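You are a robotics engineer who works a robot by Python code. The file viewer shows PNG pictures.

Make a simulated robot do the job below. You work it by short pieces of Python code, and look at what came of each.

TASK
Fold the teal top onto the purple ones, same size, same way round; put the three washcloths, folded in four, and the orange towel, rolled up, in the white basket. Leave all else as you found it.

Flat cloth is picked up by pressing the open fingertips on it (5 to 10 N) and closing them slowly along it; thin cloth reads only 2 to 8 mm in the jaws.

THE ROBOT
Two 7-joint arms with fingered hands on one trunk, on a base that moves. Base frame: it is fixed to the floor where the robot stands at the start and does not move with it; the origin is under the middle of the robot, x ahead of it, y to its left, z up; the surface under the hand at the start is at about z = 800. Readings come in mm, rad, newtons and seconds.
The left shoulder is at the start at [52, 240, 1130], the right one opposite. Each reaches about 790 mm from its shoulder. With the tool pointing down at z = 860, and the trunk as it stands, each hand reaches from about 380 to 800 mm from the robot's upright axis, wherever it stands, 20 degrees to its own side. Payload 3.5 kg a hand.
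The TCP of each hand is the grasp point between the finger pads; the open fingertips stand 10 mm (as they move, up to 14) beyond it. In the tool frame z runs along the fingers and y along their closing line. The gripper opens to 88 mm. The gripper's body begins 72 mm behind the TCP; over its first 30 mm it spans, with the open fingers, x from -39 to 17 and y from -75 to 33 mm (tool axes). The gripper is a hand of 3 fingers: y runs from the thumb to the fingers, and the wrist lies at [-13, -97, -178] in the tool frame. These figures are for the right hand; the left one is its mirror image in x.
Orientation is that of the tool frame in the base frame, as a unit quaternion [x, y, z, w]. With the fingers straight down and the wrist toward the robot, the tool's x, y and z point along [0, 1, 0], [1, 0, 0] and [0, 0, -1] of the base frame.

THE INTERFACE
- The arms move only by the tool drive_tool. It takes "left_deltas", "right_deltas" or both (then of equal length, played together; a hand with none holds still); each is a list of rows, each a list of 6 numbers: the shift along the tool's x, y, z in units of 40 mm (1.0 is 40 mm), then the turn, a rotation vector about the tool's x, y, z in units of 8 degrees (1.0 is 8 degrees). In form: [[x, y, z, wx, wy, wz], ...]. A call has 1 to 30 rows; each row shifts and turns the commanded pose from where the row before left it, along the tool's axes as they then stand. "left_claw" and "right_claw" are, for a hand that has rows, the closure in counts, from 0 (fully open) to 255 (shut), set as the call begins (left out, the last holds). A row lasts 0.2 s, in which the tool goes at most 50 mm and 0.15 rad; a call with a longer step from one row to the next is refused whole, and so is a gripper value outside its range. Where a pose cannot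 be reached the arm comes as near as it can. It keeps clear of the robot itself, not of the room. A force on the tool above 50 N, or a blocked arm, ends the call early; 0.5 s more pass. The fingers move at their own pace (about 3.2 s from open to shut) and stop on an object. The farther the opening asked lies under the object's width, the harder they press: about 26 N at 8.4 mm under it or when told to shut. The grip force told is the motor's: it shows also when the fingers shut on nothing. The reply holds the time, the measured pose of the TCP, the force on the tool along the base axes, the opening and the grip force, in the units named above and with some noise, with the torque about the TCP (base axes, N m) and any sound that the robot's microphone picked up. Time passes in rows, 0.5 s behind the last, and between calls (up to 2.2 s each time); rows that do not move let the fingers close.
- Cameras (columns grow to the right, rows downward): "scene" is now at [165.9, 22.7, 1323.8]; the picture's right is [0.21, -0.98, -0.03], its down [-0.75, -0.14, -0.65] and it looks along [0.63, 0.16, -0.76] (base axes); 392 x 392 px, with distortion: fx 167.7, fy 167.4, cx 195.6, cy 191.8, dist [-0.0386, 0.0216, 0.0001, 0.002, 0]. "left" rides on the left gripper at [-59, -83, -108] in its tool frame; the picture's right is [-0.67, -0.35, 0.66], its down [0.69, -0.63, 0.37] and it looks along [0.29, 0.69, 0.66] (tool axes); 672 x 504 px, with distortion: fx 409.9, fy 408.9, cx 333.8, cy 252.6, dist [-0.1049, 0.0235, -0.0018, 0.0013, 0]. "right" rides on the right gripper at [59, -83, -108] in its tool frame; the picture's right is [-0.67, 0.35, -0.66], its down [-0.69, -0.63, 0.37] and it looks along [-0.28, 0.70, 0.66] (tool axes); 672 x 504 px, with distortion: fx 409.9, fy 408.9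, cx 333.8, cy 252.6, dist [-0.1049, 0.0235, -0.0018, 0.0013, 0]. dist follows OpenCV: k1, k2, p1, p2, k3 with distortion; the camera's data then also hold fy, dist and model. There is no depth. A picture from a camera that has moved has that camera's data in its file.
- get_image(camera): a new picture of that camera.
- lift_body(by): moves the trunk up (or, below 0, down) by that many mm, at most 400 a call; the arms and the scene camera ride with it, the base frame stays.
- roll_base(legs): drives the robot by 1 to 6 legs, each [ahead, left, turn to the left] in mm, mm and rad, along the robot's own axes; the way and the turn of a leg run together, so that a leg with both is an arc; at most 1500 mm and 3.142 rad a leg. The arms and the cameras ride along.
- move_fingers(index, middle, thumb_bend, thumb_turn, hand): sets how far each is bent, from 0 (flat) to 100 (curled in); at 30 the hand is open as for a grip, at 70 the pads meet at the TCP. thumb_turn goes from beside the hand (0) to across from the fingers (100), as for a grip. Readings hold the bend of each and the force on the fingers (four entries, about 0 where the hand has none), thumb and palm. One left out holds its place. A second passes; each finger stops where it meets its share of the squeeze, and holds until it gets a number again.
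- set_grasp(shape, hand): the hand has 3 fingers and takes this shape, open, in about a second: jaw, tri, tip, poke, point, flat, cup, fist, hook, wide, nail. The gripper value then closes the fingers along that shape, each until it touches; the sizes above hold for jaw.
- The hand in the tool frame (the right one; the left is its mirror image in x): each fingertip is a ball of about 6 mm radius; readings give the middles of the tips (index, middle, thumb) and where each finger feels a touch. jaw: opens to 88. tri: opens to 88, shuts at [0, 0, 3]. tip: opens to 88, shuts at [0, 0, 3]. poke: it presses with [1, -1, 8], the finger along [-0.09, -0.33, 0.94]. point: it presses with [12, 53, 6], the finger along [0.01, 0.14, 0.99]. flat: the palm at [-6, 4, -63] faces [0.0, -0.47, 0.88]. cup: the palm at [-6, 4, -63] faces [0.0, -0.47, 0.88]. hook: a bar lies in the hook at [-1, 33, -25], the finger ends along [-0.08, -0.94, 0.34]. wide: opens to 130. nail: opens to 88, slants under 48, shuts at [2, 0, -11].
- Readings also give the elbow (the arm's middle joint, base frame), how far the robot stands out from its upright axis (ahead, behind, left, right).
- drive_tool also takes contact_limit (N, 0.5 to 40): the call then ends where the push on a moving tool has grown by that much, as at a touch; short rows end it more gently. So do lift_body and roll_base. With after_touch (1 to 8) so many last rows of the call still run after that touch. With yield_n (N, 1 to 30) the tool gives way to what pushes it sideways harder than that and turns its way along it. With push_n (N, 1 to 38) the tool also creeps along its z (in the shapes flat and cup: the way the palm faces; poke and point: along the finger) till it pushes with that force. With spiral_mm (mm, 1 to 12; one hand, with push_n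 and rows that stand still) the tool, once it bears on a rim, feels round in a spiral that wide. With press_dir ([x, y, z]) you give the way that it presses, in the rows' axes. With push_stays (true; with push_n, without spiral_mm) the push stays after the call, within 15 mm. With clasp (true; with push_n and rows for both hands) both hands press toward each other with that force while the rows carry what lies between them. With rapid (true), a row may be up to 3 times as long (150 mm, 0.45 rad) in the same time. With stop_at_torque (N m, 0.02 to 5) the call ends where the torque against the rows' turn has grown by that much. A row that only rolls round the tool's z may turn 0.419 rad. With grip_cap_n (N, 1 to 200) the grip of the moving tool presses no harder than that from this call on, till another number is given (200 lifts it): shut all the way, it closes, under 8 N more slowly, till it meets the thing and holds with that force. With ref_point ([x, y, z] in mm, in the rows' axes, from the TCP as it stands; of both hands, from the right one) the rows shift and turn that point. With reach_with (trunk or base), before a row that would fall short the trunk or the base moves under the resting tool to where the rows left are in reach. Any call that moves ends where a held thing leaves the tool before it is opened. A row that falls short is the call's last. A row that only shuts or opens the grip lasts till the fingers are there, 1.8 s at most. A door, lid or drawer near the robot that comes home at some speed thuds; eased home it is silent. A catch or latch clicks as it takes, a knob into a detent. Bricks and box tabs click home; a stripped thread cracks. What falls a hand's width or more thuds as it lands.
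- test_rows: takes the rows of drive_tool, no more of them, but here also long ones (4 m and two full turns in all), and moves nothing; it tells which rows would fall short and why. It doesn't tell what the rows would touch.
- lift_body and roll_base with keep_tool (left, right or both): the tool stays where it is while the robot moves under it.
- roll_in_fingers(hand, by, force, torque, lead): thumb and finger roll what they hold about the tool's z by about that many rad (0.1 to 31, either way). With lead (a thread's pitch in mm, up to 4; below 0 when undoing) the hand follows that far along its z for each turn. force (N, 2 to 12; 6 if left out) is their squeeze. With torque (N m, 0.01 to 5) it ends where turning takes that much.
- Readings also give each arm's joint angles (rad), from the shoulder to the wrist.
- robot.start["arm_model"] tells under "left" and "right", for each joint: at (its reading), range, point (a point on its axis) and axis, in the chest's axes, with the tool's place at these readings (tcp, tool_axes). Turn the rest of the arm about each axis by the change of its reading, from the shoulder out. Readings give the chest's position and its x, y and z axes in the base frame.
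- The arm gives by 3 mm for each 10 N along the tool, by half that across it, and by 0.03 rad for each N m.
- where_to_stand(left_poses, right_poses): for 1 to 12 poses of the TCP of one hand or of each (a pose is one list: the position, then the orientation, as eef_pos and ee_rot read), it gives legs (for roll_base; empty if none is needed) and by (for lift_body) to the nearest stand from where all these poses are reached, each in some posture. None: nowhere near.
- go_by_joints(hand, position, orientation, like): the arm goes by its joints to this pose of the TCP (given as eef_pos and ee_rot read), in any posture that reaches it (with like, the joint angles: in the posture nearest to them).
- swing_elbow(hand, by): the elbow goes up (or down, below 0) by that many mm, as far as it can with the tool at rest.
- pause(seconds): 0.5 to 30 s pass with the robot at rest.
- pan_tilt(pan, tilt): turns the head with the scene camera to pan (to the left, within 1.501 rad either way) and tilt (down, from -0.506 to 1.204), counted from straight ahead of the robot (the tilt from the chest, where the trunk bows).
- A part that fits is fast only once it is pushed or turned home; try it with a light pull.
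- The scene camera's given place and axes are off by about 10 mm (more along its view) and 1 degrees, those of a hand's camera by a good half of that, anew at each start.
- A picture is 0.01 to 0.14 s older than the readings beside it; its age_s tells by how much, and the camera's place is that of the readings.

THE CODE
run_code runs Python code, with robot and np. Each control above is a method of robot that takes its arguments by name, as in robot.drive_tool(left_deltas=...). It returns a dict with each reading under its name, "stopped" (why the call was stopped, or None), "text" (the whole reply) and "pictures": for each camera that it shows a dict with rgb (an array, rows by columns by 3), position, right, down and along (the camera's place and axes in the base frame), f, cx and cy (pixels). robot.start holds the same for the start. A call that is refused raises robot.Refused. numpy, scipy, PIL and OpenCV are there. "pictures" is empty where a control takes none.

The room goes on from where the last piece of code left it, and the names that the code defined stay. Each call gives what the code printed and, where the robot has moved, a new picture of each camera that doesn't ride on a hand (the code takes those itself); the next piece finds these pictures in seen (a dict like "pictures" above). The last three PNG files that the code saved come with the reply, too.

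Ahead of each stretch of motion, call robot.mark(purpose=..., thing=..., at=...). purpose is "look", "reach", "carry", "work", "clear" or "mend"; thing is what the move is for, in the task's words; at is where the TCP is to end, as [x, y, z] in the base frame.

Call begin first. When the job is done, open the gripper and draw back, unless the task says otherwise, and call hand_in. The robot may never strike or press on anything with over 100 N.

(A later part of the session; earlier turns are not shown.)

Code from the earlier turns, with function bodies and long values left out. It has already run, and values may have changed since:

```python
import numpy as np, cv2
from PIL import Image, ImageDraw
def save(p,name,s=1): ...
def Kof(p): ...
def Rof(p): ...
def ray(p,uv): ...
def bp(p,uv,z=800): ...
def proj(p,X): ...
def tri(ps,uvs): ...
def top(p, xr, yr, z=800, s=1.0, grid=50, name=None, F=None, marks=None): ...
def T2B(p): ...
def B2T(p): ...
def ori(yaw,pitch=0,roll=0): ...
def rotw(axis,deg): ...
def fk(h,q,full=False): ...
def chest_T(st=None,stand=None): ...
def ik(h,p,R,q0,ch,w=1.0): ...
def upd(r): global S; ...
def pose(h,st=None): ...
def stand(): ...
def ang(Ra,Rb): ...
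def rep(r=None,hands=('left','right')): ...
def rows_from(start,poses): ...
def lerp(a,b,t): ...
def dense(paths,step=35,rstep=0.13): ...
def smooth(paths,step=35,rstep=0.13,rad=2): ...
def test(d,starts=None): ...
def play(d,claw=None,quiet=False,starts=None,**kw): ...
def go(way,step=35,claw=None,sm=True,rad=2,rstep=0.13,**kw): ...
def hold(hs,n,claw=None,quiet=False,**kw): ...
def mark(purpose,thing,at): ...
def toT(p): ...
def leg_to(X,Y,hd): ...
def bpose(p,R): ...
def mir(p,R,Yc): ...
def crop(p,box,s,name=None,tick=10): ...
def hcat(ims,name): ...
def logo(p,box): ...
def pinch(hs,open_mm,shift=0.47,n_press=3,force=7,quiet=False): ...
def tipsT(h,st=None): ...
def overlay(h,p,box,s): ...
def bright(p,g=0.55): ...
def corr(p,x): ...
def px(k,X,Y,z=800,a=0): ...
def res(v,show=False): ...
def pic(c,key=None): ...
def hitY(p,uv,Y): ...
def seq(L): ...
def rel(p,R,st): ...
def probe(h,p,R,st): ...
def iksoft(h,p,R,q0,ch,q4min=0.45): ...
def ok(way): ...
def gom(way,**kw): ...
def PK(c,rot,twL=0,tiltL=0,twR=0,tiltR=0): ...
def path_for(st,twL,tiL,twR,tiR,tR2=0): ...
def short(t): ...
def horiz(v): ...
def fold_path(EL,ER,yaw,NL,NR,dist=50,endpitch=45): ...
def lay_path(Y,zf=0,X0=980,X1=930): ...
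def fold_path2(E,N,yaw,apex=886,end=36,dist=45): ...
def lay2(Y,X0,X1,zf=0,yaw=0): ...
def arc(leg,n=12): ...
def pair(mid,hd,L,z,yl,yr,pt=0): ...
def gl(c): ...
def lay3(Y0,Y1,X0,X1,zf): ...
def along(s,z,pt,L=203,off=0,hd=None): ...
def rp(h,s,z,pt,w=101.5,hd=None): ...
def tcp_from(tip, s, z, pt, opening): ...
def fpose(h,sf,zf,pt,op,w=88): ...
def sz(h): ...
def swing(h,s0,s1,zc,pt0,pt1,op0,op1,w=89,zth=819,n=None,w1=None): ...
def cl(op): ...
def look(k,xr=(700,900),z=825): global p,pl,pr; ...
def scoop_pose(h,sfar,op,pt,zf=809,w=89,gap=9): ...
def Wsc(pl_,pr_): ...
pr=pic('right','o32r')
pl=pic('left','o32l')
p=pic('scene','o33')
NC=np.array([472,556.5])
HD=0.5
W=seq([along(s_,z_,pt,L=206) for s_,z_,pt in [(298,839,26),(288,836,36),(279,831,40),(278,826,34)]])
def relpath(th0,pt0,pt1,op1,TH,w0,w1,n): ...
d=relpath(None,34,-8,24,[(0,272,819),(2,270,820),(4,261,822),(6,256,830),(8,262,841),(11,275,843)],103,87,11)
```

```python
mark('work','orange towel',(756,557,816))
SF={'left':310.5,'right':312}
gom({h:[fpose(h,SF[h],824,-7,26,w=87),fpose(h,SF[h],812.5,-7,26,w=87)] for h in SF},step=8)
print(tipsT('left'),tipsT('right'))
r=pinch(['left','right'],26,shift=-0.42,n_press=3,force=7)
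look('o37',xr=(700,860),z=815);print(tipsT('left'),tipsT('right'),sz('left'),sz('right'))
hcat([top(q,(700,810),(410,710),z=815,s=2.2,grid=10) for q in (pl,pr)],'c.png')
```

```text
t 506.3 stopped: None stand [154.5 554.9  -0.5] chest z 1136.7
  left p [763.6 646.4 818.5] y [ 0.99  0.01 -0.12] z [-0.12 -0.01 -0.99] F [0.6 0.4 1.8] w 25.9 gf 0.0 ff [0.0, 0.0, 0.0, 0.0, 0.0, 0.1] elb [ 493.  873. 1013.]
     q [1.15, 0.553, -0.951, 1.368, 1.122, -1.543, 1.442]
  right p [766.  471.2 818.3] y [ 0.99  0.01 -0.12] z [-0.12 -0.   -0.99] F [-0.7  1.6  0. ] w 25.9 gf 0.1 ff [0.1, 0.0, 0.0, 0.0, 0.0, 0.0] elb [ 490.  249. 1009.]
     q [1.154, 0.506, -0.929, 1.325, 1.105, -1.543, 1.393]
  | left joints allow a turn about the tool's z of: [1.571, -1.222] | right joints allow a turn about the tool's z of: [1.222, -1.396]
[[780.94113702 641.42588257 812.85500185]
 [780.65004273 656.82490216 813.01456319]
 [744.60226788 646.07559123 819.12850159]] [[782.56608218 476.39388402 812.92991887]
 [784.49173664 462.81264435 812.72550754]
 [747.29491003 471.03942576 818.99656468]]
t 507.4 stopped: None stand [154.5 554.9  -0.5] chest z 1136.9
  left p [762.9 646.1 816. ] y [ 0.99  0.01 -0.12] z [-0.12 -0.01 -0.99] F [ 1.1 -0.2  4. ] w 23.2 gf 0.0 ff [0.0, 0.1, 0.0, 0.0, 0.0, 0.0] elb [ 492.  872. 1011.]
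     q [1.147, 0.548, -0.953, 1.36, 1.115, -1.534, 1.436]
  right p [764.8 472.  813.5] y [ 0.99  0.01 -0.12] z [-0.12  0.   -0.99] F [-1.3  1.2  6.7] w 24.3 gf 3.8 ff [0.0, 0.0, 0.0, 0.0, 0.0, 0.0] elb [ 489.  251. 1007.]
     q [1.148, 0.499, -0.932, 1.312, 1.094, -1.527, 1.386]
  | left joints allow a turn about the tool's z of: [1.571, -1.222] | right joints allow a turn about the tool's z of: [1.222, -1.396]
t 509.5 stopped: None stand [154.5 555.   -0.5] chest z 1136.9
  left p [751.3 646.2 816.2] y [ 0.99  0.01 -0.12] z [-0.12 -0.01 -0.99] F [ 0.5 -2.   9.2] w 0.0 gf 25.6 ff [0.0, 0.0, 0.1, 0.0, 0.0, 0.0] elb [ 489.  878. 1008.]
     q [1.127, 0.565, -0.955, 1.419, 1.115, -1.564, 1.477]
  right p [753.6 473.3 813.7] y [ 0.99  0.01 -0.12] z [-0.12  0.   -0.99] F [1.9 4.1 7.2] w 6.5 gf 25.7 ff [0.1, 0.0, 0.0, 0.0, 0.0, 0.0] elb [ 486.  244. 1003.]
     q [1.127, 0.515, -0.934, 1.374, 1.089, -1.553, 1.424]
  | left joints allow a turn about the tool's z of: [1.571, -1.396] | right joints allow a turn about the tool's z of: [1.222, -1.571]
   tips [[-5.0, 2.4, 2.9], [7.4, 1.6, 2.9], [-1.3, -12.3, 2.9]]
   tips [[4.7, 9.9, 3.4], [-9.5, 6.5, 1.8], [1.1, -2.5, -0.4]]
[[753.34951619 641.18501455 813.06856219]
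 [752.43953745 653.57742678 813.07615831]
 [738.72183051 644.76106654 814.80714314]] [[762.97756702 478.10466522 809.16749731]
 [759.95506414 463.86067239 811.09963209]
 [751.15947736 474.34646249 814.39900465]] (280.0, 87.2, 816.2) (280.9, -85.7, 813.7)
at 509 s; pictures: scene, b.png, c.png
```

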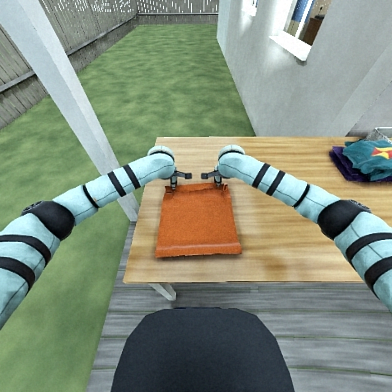

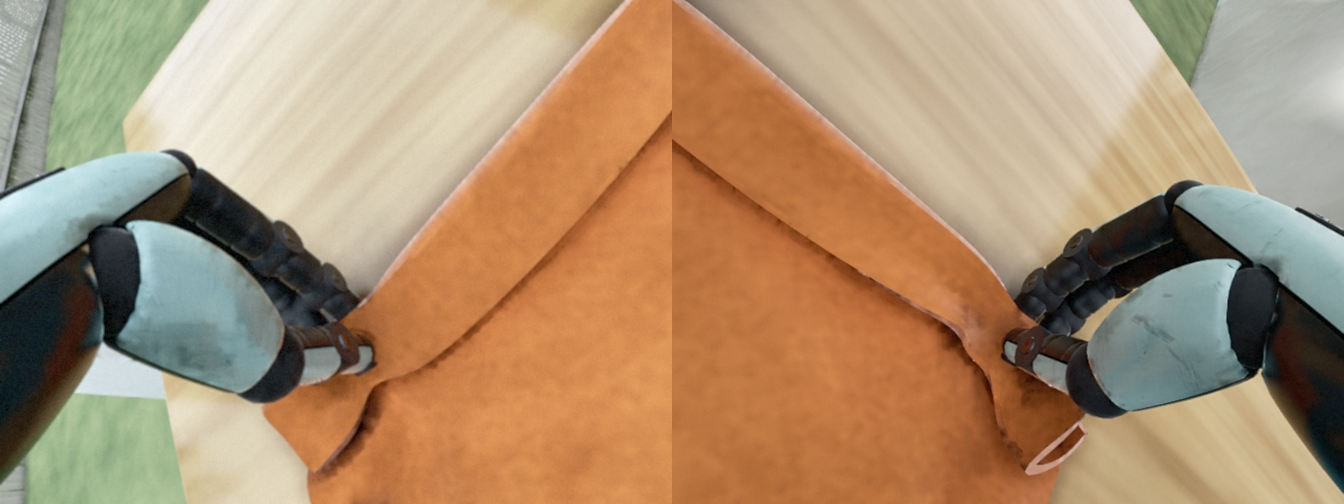

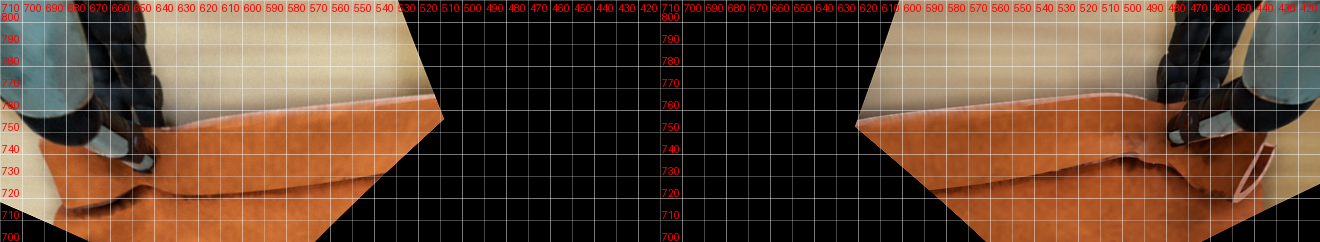

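```python
W={'right':[rp('right',s_,z_,pt,w=87) for s_,z_,pt in [(279,820,0),(270,827,12),(257,830,24),(244,828,34),(235,825,38)]],
   'left':[rp('left',s_,z_,pt,w=88) for s_,z_,pt in [(280,822,0),(273,830,12),(261,833,24),(248,832,34),(239,829,38)]]}
gom(W,step=8)
look('o38',xr=(660,820),z=815)
top(p,(650,790),(410,710),z=820,s=4,grid=10,name='a.png')
```

```text
t 511.8 stopped: None stand [154.5 555.   -0.5] chest z 1136.9
  right p [707.4 469.9 821.9] y [0.79 0.01 0.62] z [ 0.62 -0.   -0.79] F [1.7 0.2 0.1] w 2.2 gf 25.8 ff [0.0, 0.0, 0.0, 0.1, 0.1, 0.0] elb [410. 192. 934.]
     q [0.785, 0.614, -1.114, 1.843, -0.061, -1.482, 1.943]
  left p [710.2 646.6 826.3] y [0.79 0.   0.62] z [ 0.62  0.01 -0.79] F [ 1.  -2.7  0.8] w 0.0 gf 25.8 ff [0.0, 0.0, 0.0, 0.0, 0.0, 0.0] elb [419. 924. 942.]
     q [0.808, 0.644, -1.129, 1.861, -0.021, -1.525, 1.988]
  | left joints allow a turn about the tool's z of: [4.189, -1.396] | right joints allow a turn about the tool's z of: [1.396, -4.014]
at 512 s; pictures: scene, b.png, c.png, a.png
```

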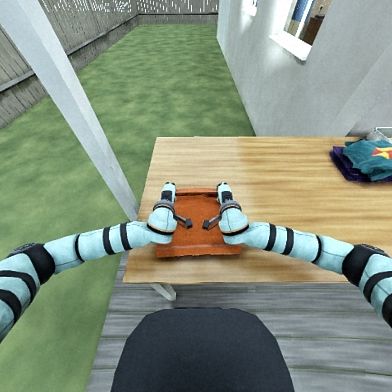

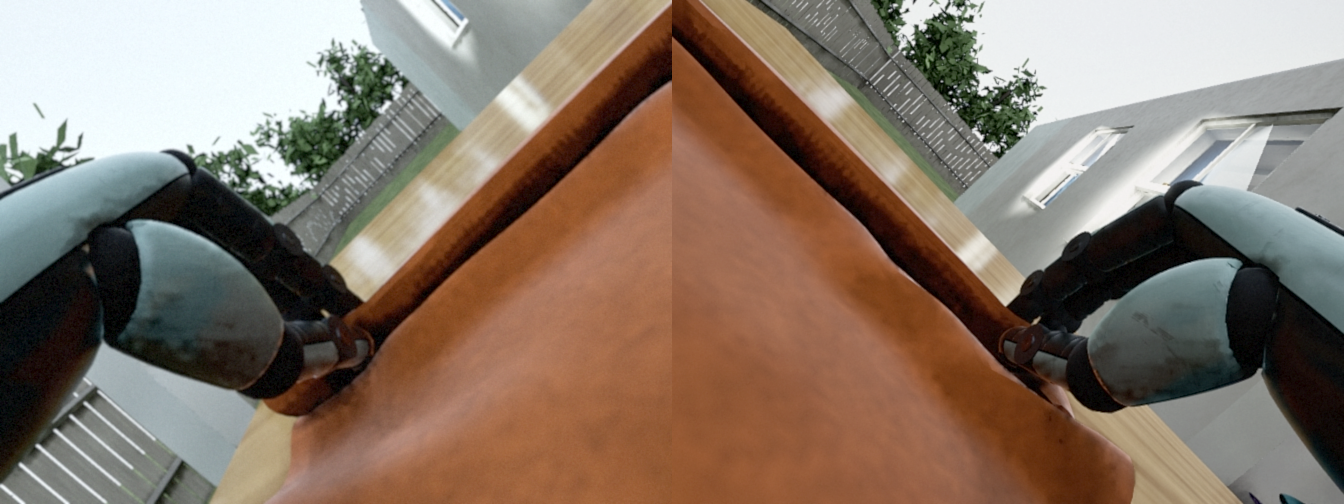

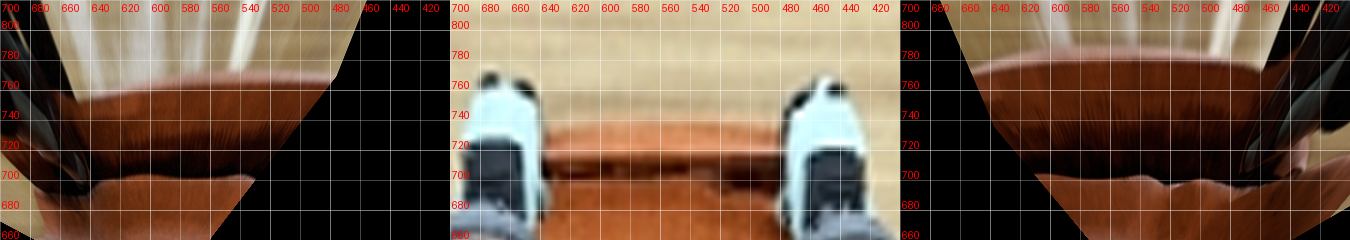

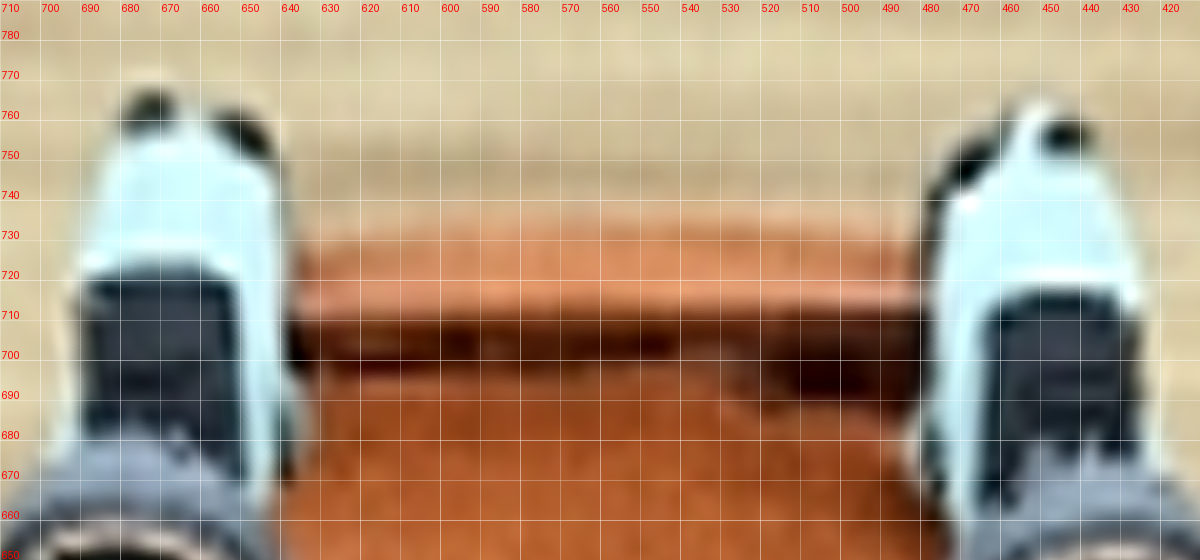

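```python
gom({'right':[rp('right',243,824,38,w=87)],'left':[rp('left',247,828,38,w=88)]},step=6)
print(tipsT('left'),tipsT('right'))
d=relpath(None,38,-9,27,[(0,238,820),(2,237,821),(4,228,825),(6,218,834),(8,222,847),(11,232,852)],87.5,87.5,11)
assert ok(d)
play(d,claw=cl(27))
look('o39',xr=(640,800),z=818)
hcat([top(q,(660,780),(410,710),z=818,s=2.2,grid=10) for q in (pl,pr)],'c.png')
top(p,(450,790),(400,720),z=810,s=2.6,grid=20,name='a.png')
```

```text
t 512.9 stopped: None stand [154.5 554.9  -0.5] chest z 1136.9
  right p [715.9 471.2 823.7] y [0.79 0.   0.61] z [ 0.61  0.01 -0.79] F [ 0.5 -2.  -0.4] w 1.9 gf 25.9 ff [0.1, 0.1, 0.1, 0.0, 0.1, 0.0] elb [414. 195. 936.]
     q [0.801, 0.607, -1.105, 1.819, -0.051, -1.459, 1.937]
  left p [718.2 646.7 826.9] y [0.79 0.   0.61] z [ 0.61  0.01 -0.79] F [-1.8 -0.3  1.4] w 0.0 gf 25.6 ff [0.0, 0.0, 0.1, 0.0, 0.0, 0.0] elb [422. 922. 944.]
     q [0.822, 0.641, -1.126, 1.834, -0.016, -1.504, 1.979]
  | left joints allow a turn about the tool's z of: [4.189, -1.571] | right joints allow a turn about the tool's z of: [1.396, -4.014]
[[722.95127414 641.2015971  825.86760169]
 [720.79550017 655.68516356 825.60503513]
 [712.17624871 645.73294965 820.30202255]] [[725.4917328  476.57744795 825.86000516]
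 [722.19088004 462.06051207 824.31632654]
 [713.69451016 472.31138267 822.48565705]]
t 515.9 stopped: None stand [154.5 554.9  -0.5] chest z 1136.1
  left p [723.4 646.7 851.7] y [ 0.99  0.01 -0.15] z [-0.15 -0.   -0.99] F [-0.3  0.1 -1.1] w 28.4 gf 0.0 ff [0.1, 0.0, 0.0, 0.0, 0.1, 0.0] elb [ 483.  888. 1003.]
     q [1.087, 0.586, -0.834, 1.595, 1.225, -1.817, 1.578]
  right p [725.1 471.4 851.5] y [ 0.99  0.01 -0.15] z [-0.15 -0.01 -0.99] F [-1.6  1.6  0. ] w 29.2 gf 0.1 ff [0.0, 0.1, 0.0, 0.0, 0.0, 0.1] elb [480. 233. 998.]
     q [1.089, 0.538, -0.815, 1.56, 1.203, -1.822, 1.532]
  | left joints allow a turn about the tool's z of: [1.92, -1.047] | right joints allow a turn about the tool's z of: [1.047, -1.92]
at 516 s; pictures: scene, b.png, c.png, a.png
```

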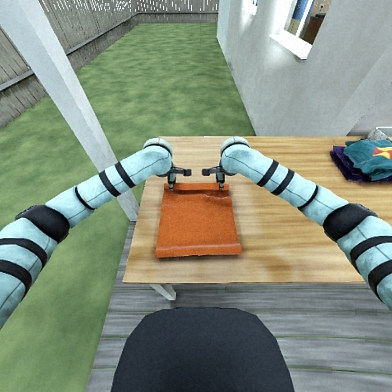

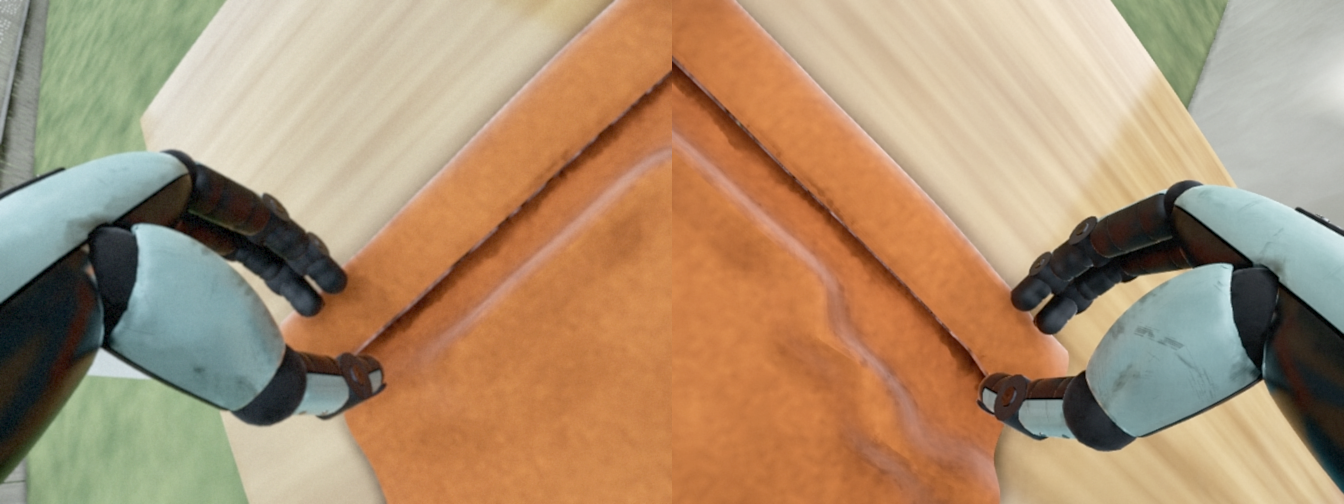

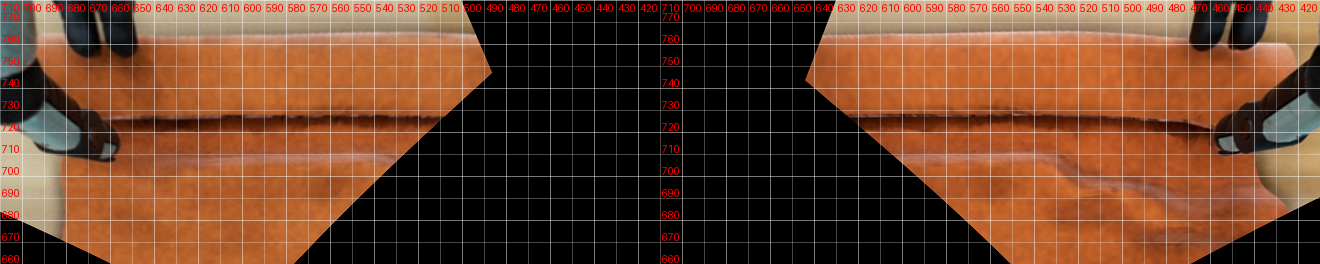

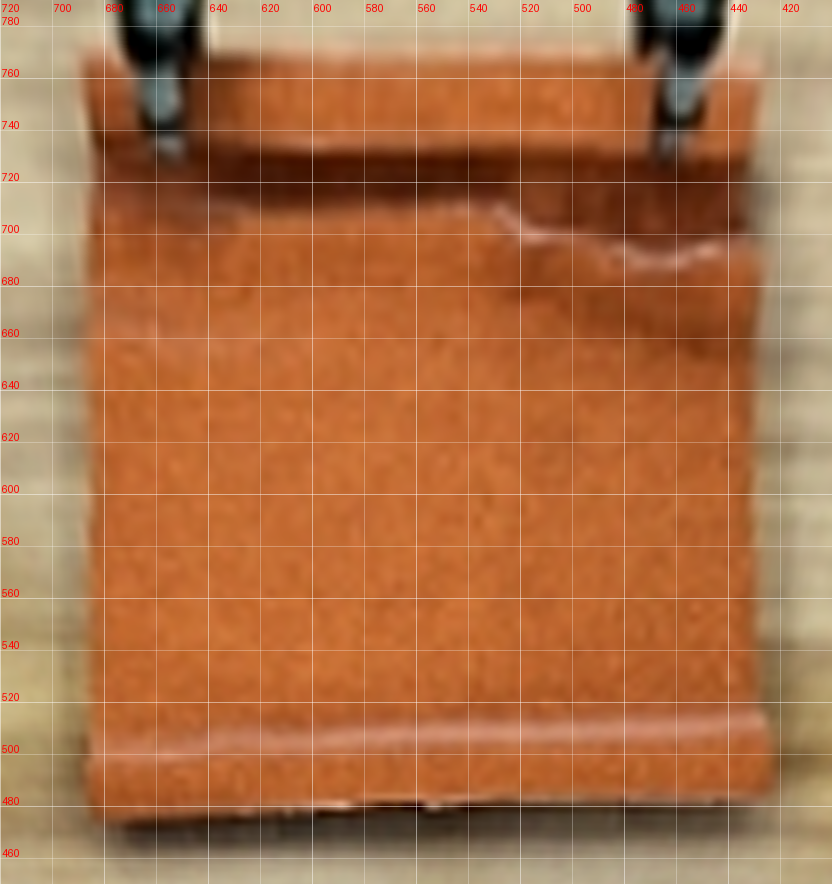

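```python
mark('mend','orange towel',(742,557,816))
SF={'left':297.5,'right':294.5}
gom({h:[fpose(h,SF[h]-3,842,-8,24,w=87),fpose(h,SF[h],832,-7,22,w=87)] for h in SF},step=6,claw=cl(22))
gom({h:[fpose(h,SF[h],812.5,-7,22,w=87)] for h in SF},step=8)
print(tipsT('left'),tipsT('right'))
r=pinch(['left','right'],22,shift=-0.38,n_press=3,force=7)
look('o40',xr=(700,860),z=815);print(tipsT('left'),tipsT('right'),sz('left'),sz('right'))
hcat([top(q,(680,790),(410,710),z=815,s=2.2,grid=10) for q in (pl,pr)],'c.png')
```

```text
t 518.1 stopped: None stand [154.5 554.9  -0.5] chest z 1136.2
  left p [752.5 646.1 837.1] y [ 0.99  0.01 -0.12] z [-0.12 -0.   -0.99] F [0.7 0.4 0.6] w 20.0 gf 0.0 ff [0.0, 0.1, 0.0, 0.1, 0.0, 0.1] elb [ 486.  875. 1001.]
     q [1.103, 0.541, -0.843, 1.454, 1.129, -1.686, 1.468]
  right p [750.4 471.8 837.1] y [ 0.99  0.   -0.13] z [-0.13 -0.   -0.99] F [-0.7  2.2  0.2] w 20.5 gf 0.0 ff [0.0, 0.1, 0.0, 0.0, 0.1, 0.0] elb [483. 246. 997.]
     q [1.103, 0.499, -0.826, 1.435, 1.115, -1.703, 1.445]
  | left joints allow a turn about the tool's z of: [1.745, -1.396] | right joints allow a turn about the tool's z of: [1.396, -1.571]
t 519.6 stopped: None stand [154.5 555.   -0.5] chest z 1136.2
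  left p [751.8 645.7 818.1] y [ 0.99  0.01 -0.12] z [-0.12 -0.   -0.99] F [ 0.5 -0.1  0.7] w 20.2 gf 0.1 ff [0.1, 0.0, 0.1, 0.1, 0.0, 0.1] elb [483. 873. 993.]
     q [1.08, 0.525, -0.859, 1.428, 1.084, -1.635, 1.449]
  right p [750.6 471.9 817.7] y [ 0.99  0.01 -0.12] z [-0.12  0.   -0.99] F [0.4 2.2 1.4] w 20.8 gf 0.1 ff [0.0, 0.1, 0.0, 0.0, 0.0, 0.1] elb [479. 247. 989.]
     q [1.079, 0.489, -0.84, 1.407, 1.066, -1.635, 1.412]
  | left joints allow a turn about the tool's z of: [1.571, -1.396] | right joints allow a turn about the tool's z of: [1.396, -1.571]
[[768.3394524  640.6182312  813.14960387]
 [768.88036335 655.02331523 812.84799285]
 [733.57483795 646.21159864 817.62015449]] [[767.18695974 477.94468959 812.52500402]
 [767.66479959 462.34823876 812.63631698]
 [733.72834904 471.79683994 816.8661231 ]]
t 520.6 stopped: None stand [154.5 555.   -0.5] chest z 1136.3
  left p [751.7 645.6 814.5] y [ 0.99  0.01 -0.12] z [-0.12 -0.   -0.99] F [0.2 0.3 5.4] w 22.4 gf 0.1 ff [0.0, 0.1, 0.0, 0.0, 0.1, 0.1] elb [482. 872. 992.]
     q [1.075, 0.522, -0.86, 1.417, 1.073, -1.621, 1.442]
  right p [750.1 472.1 814.6] y [ 0.99  0.01 -0.12] z [-0.12  0.   -0.99] F [0.3 1.2 4.1] w 22.4 gf 0.1 ff [0.1, 0.0, 0.0, 0.1, 0.0, 0.0] elb [479. 247. 988.]
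     q [1.075, 0.485, -0.841, 1.4, 1.059, -1.625, 1.407]
  | left joints allow a turn about the tool's z of: [1.571, -1.396] | right joints allow a turn about the tool's z of: [1.396, -1.571]
t 522.5 stopped: None stand [154.5 555.   -0.5] chest z 1136.3
  left p [742.7 645.9 815.3] y [ 0.99  0.01 -0.12] z [-0.12 -0.01 -0.99] F [ 1.2 -0.5  6.1] w 0.0 gf 26.0 ff [0.0, 0.1, 0.0, 0.0, 0.1, 0.1] elb [479. 875. 989.]
     q [1.061, 0.532, -0.86, 1.457, 1.077, -1.646, 1.468]
  right p [740.7 472.  816.5] y [ 0.99  0.01 -0.12] z [-0.12  0.   -0.99] F [-1.2  0.3  7.3] w 0.0 gf 25.5 ff [0.1, 0.1, 0.0, 0.0, 0.0, 0.0] elb [476. 243. 985.]
     q [1.059, 0.496, -0.84, 1.443, 1.066, -1.655, 1.435]
  | left joints allow a turn about the tool's z of: [1.745, -1.396] | right joints allow a turn about the tool's z of: [1.396, -1.745]
   tips [[-5.1, 3.6, 3.9], [7.7, 4.6, 2.8], [-0.2, -10.1, 2.4]]
   tips [[5.1, 2.3, 3.7], [-10.4, 3.6, 2.9], [1.6, -11.3, 2.6]]
[[745.87716678 640.81135809 811.00875069]
 [746.88716126 653.62494087 811.92636038]
 [732.41987066 645.60105237 814.15676751]] [[742.45129264 477.08425829 812.56142253]
 [743.99435994 461.59691041 813.14537384]
 [729.12582925 473.44235279 815.31615482]] (271.5, 87.0, 815.3) (267.9, -86.9, 816.5)
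at 523 s; pictures: scene, b.png, c.png
```

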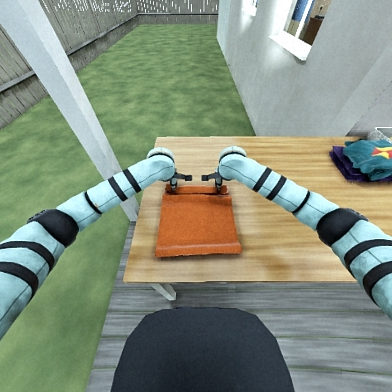

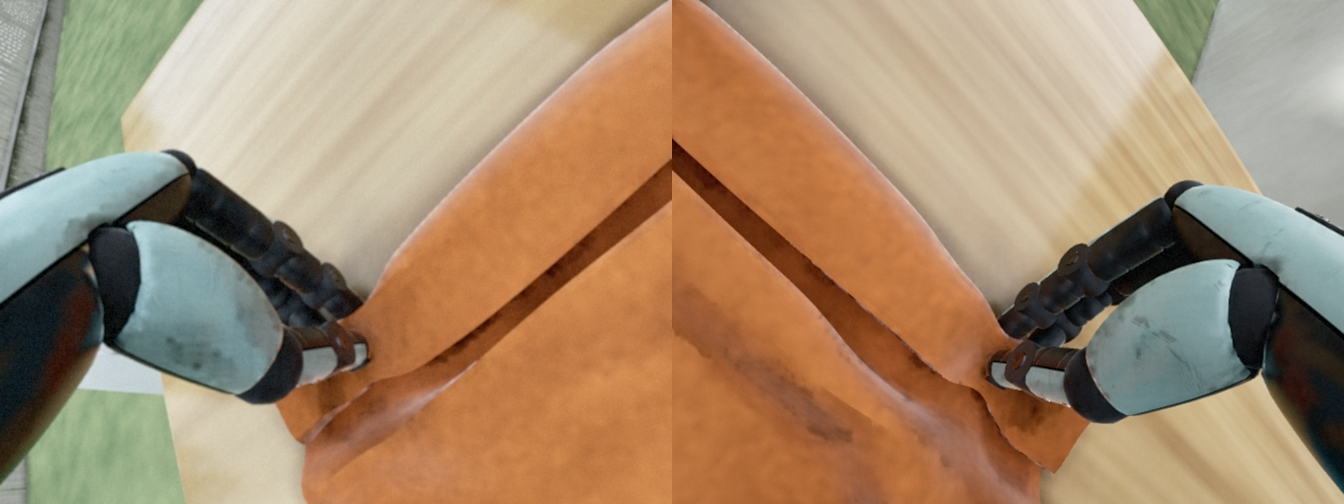

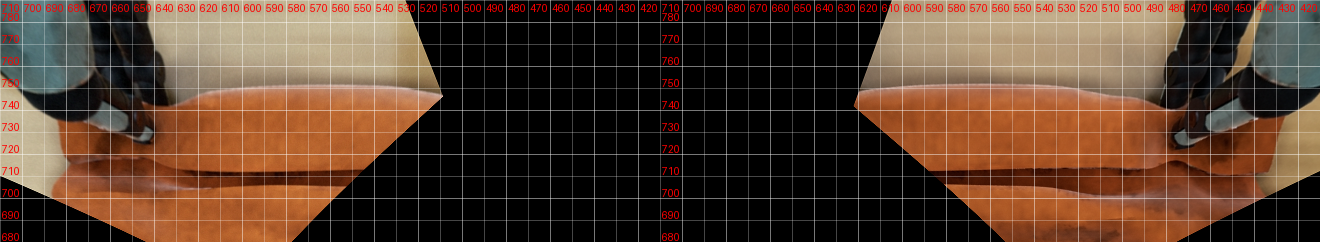

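```python
W=seq([along(s_,z_,pt,L=175) for s_,z_,pt in [(270,827,3),(268,841,18),(261,850,33),(256,851,42)]])
gom(W,step=9)
look('o41',xr=(660,820),z=807)
top(p,(450,790),(400,720),z=810,s=2.6,grid=20,name='a.png');print(tipsT('left'),tipsT('right'),pl['position'],pr['position'],p['position'])
```

```text
t 525.1 stopped: None stand [154.5 554.9  -0.5] chest z 1136.3
  left p [726.7 645.5 847.7] y [0.74 0.   0.67] z [ 0.67  0.01 -0.74] F [-0.8 -1.  -1.1] w 0.0 gf 25.7 ff [0.1, 0.0, 0.1, 0.0, 0.0, 0.1] elb [416. 918. 935.]
     q [0.787, 0.616, -1.054, 1.843, -0.101, -1.477, 1.922]
  right p [728.8 471.5 848.5] y [0.74 0.   0.67] z [ 0.67  0.01 -0.74] F [ 0.9 -1.2 -0.9] w 0.0 gf 26.1 ff [0.0, 0.0, 0.1, 0.0, 0.1, 0.0] elb [411. 198. 931.]
     q [0.782, 0.586, -1.035, 1.82, -0.131, -1.424, 1.88]
  | left joints allow a turn about the tool's z of: [4.014, -1.396] | right joints allow a turn about the tool's z of: [1.396, -4.014]
[[732.73709334 640.06258495 847.9141101 ]
 [732.50637338 657.16261061 847.63862754]
 [722.2252905  646.10794829 840.58570078]] [[733.8218813  477.46263064 848.33021537]
 [734.27280377 461.66588391 847.94361279]
 [724.6818826  471.80421708 840.13858673]] [597.69833928 587.68309774 868.47528217] [596.55344361 536.05704741 869.32833699] [ 320.55696385  563.0704038  1319.68833241]
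at 525 s; pictures: scene, b.png, c.png, a.png
```

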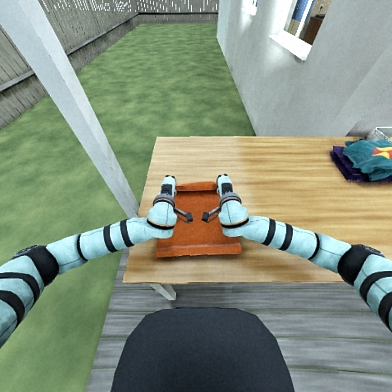

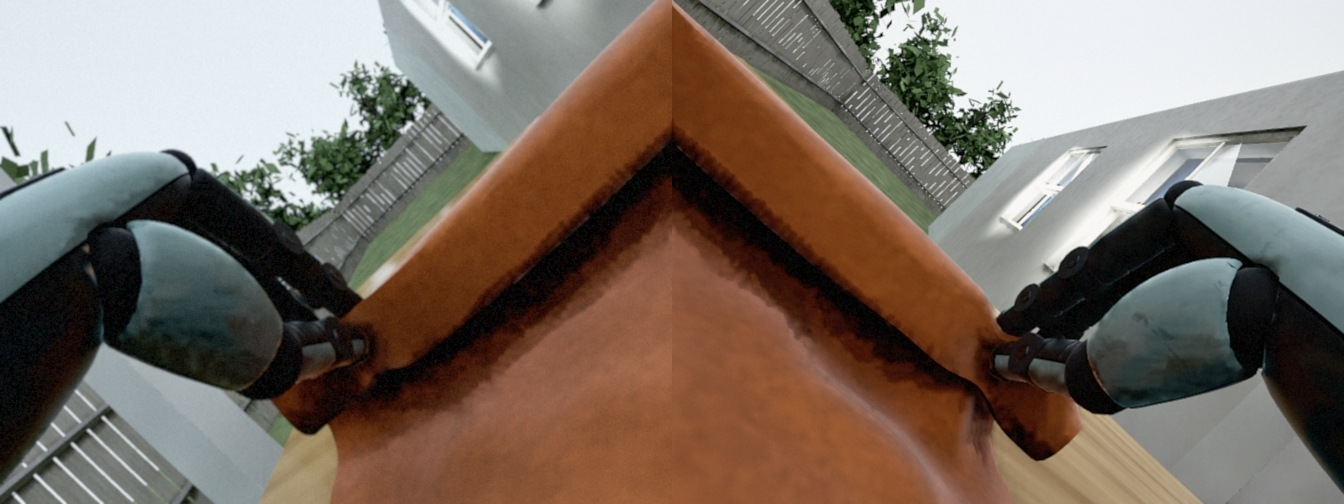

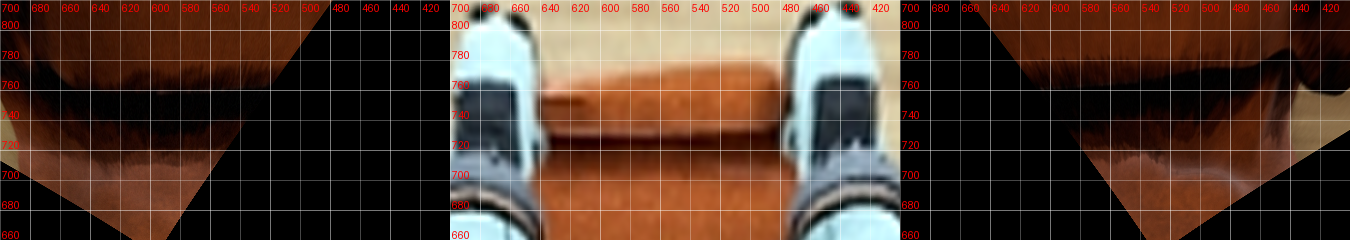

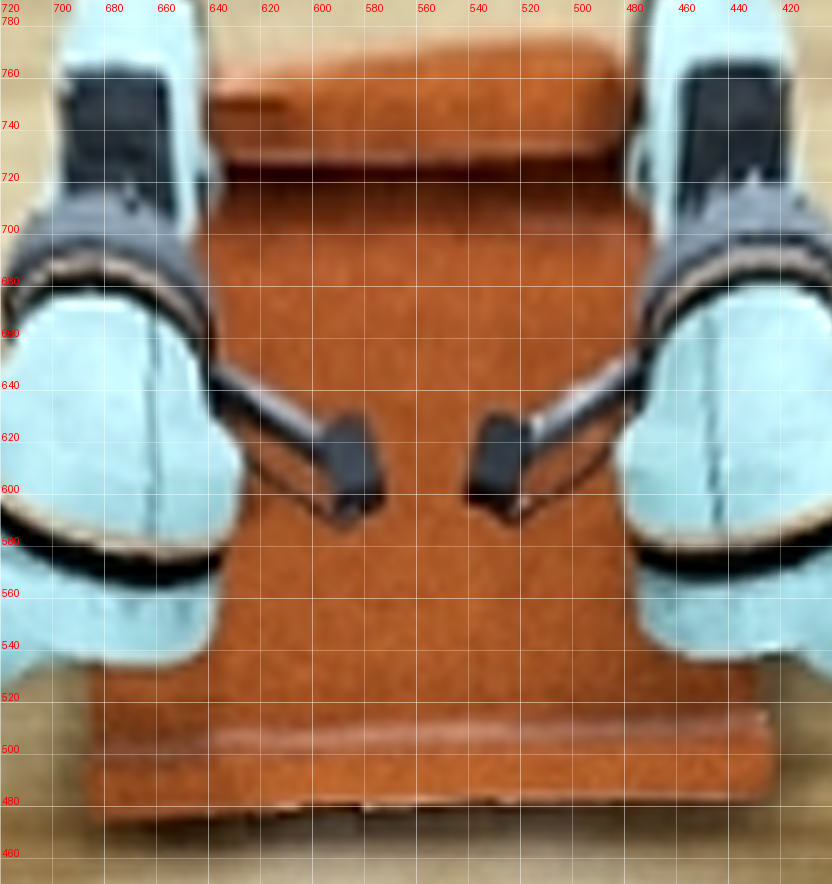

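```python
import inspect
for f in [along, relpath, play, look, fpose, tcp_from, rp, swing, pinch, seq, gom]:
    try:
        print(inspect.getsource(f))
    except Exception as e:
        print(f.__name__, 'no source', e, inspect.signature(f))
print(pose('left')[0], pose('right')[0], NC, HD)
```

```text
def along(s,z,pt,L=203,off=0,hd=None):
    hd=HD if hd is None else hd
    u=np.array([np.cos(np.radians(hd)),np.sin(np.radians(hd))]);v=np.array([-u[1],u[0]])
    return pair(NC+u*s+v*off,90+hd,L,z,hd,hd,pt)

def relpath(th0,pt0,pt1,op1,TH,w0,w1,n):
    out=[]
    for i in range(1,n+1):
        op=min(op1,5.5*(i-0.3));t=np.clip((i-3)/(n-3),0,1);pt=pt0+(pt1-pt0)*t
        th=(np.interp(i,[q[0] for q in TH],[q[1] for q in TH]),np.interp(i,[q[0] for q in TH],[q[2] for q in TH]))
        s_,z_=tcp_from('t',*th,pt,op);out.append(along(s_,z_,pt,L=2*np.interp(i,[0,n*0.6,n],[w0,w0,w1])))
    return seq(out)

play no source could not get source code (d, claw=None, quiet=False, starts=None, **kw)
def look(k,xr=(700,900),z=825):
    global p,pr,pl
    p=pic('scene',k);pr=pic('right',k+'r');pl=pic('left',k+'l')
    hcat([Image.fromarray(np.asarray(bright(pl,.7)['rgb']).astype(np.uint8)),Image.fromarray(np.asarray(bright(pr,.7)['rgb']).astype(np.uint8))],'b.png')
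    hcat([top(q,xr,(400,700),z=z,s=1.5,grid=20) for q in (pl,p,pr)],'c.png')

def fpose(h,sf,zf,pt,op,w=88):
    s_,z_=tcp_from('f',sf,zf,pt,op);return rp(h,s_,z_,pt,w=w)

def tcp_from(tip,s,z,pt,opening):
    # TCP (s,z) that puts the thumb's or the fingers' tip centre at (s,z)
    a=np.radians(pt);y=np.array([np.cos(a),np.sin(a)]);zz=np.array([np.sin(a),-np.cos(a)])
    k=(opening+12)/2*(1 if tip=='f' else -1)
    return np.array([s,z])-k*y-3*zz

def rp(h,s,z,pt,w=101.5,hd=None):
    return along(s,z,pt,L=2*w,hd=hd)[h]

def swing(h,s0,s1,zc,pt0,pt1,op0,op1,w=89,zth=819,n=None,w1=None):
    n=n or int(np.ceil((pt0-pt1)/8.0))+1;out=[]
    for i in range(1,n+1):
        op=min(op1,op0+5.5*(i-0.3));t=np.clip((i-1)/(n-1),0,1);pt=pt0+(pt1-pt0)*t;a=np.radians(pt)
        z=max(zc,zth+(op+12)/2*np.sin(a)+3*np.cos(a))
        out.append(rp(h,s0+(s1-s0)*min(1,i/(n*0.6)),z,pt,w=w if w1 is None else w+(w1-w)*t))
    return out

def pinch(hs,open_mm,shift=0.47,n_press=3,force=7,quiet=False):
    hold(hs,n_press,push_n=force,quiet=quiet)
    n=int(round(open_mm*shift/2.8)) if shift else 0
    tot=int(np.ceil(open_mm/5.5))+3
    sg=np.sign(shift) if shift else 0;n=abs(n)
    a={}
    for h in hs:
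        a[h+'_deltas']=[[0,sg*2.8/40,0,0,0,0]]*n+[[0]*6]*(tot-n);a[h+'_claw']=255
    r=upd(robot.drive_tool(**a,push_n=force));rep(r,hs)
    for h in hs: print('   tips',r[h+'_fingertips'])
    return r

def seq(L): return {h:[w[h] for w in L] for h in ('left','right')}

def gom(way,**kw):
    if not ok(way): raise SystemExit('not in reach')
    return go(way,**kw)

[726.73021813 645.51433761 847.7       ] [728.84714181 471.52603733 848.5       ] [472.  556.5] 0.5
at 525 s; pictures: none, as the robot has not moved
```

```python
look('k0',xr=(620,820),z=825)
save(p,'a.png') if False else None
print(tipsT('left'),tipsT('right'))
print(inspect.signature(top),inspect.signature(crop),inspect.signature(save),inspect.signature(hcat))
Image.fromarray(np.asarray(p['rgb']).astype(np.uint8)).resize((1176,1176),Image.LANCZOS).save('a.png')
```

```text
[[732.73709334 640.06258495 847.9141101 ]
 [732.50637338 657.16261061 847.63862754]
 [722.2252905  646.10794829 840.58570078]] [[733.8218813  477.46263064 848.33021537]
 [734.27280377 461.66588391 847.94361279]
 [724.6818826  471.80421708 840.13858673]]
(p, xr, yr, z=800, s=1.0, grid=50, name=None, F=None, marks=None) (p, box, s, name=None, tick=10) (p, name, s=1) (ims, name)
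at 525 s; pictures: b.png, c.png, a.png
```

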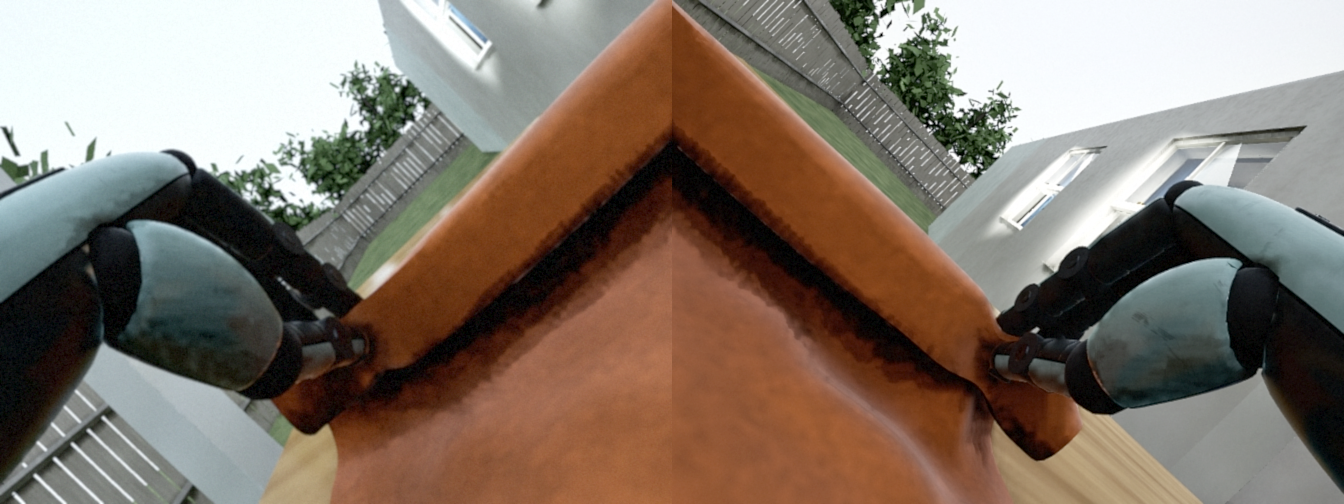

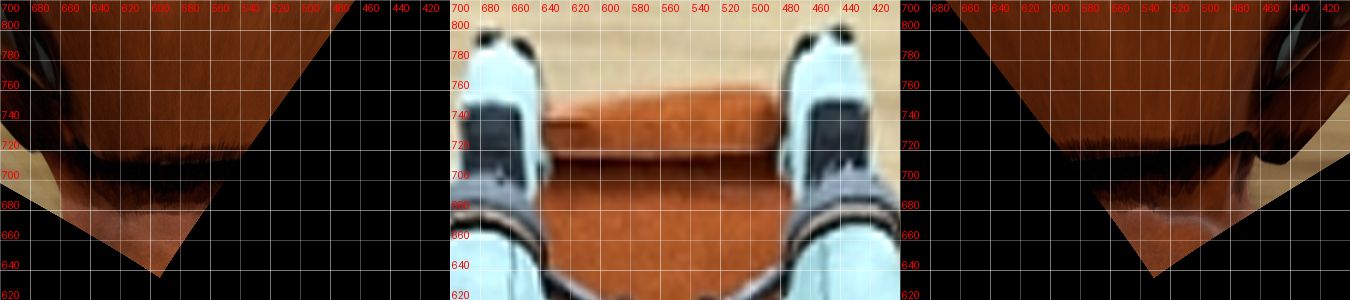

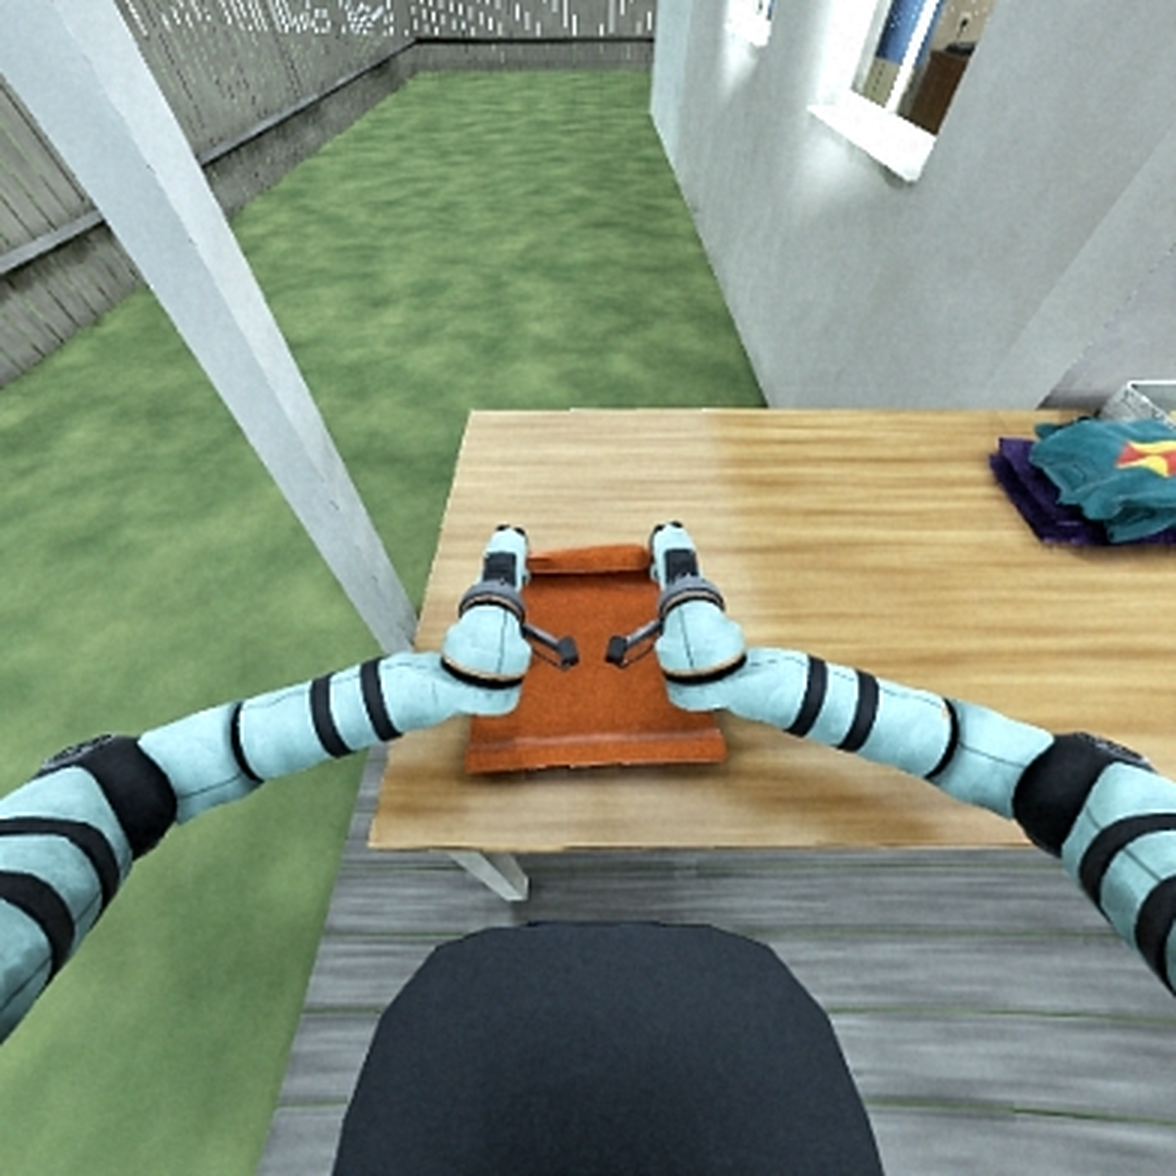

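```python
mark('work','orange towel',[708,556,841])
way=seq([along(252,851,47,L=175),along(247,850,52,L=175),along(242,846,52,L=175),along(236,842,51,L=175)])
print(ok(way))
r=play(way)
look('k1',xr=(620,820),z=820)
Image.fromarray(np.asarray(p['rgb']).astype(np.uint8)[140:280,120:280]).resize((1120,980),Image.LANCZOS).save('a.png')
```

```text
True
t 526.3 stopped: None stand [154.5 554.9  -0.5] chest z 1137.0
  left p [707.2 646.2 842. ] y [0.63 0.   0.78] z [ 0.78  0.01 -0.63] F [0.5 0.6 0.9] w 0.0 gf 26.3 ff [0.1, 0.0, 0.1, 0.0, 0.1, 0.0] elb [397. 920. 921.]
     q [0.717, 0.607, -1.126, 1.829, -0.377, -1.496, 2.07]
  right p [709.  471.2 841.9] y [0.63 0.01 0.78] z [ 0.78  0.01 -0.63] F [ 0.8 -1.8 -1.2] w 0.0 gf 25.8 ff [0.0, 0.0, 0.0, 0.1, 0.0, 0.1] elb [390. 197. 915.]
     q [0.702, 0.576, -1.093, 1.81, -0.414, -1.422, 2.014]
  | left joints allow a turn about the tool's z of: [2.443, -1.396] | right joints allow a turn about the tool's z of: [1.396, -2.618]
at 526 s; pictures: scene, b.png, c.png, a.png
```

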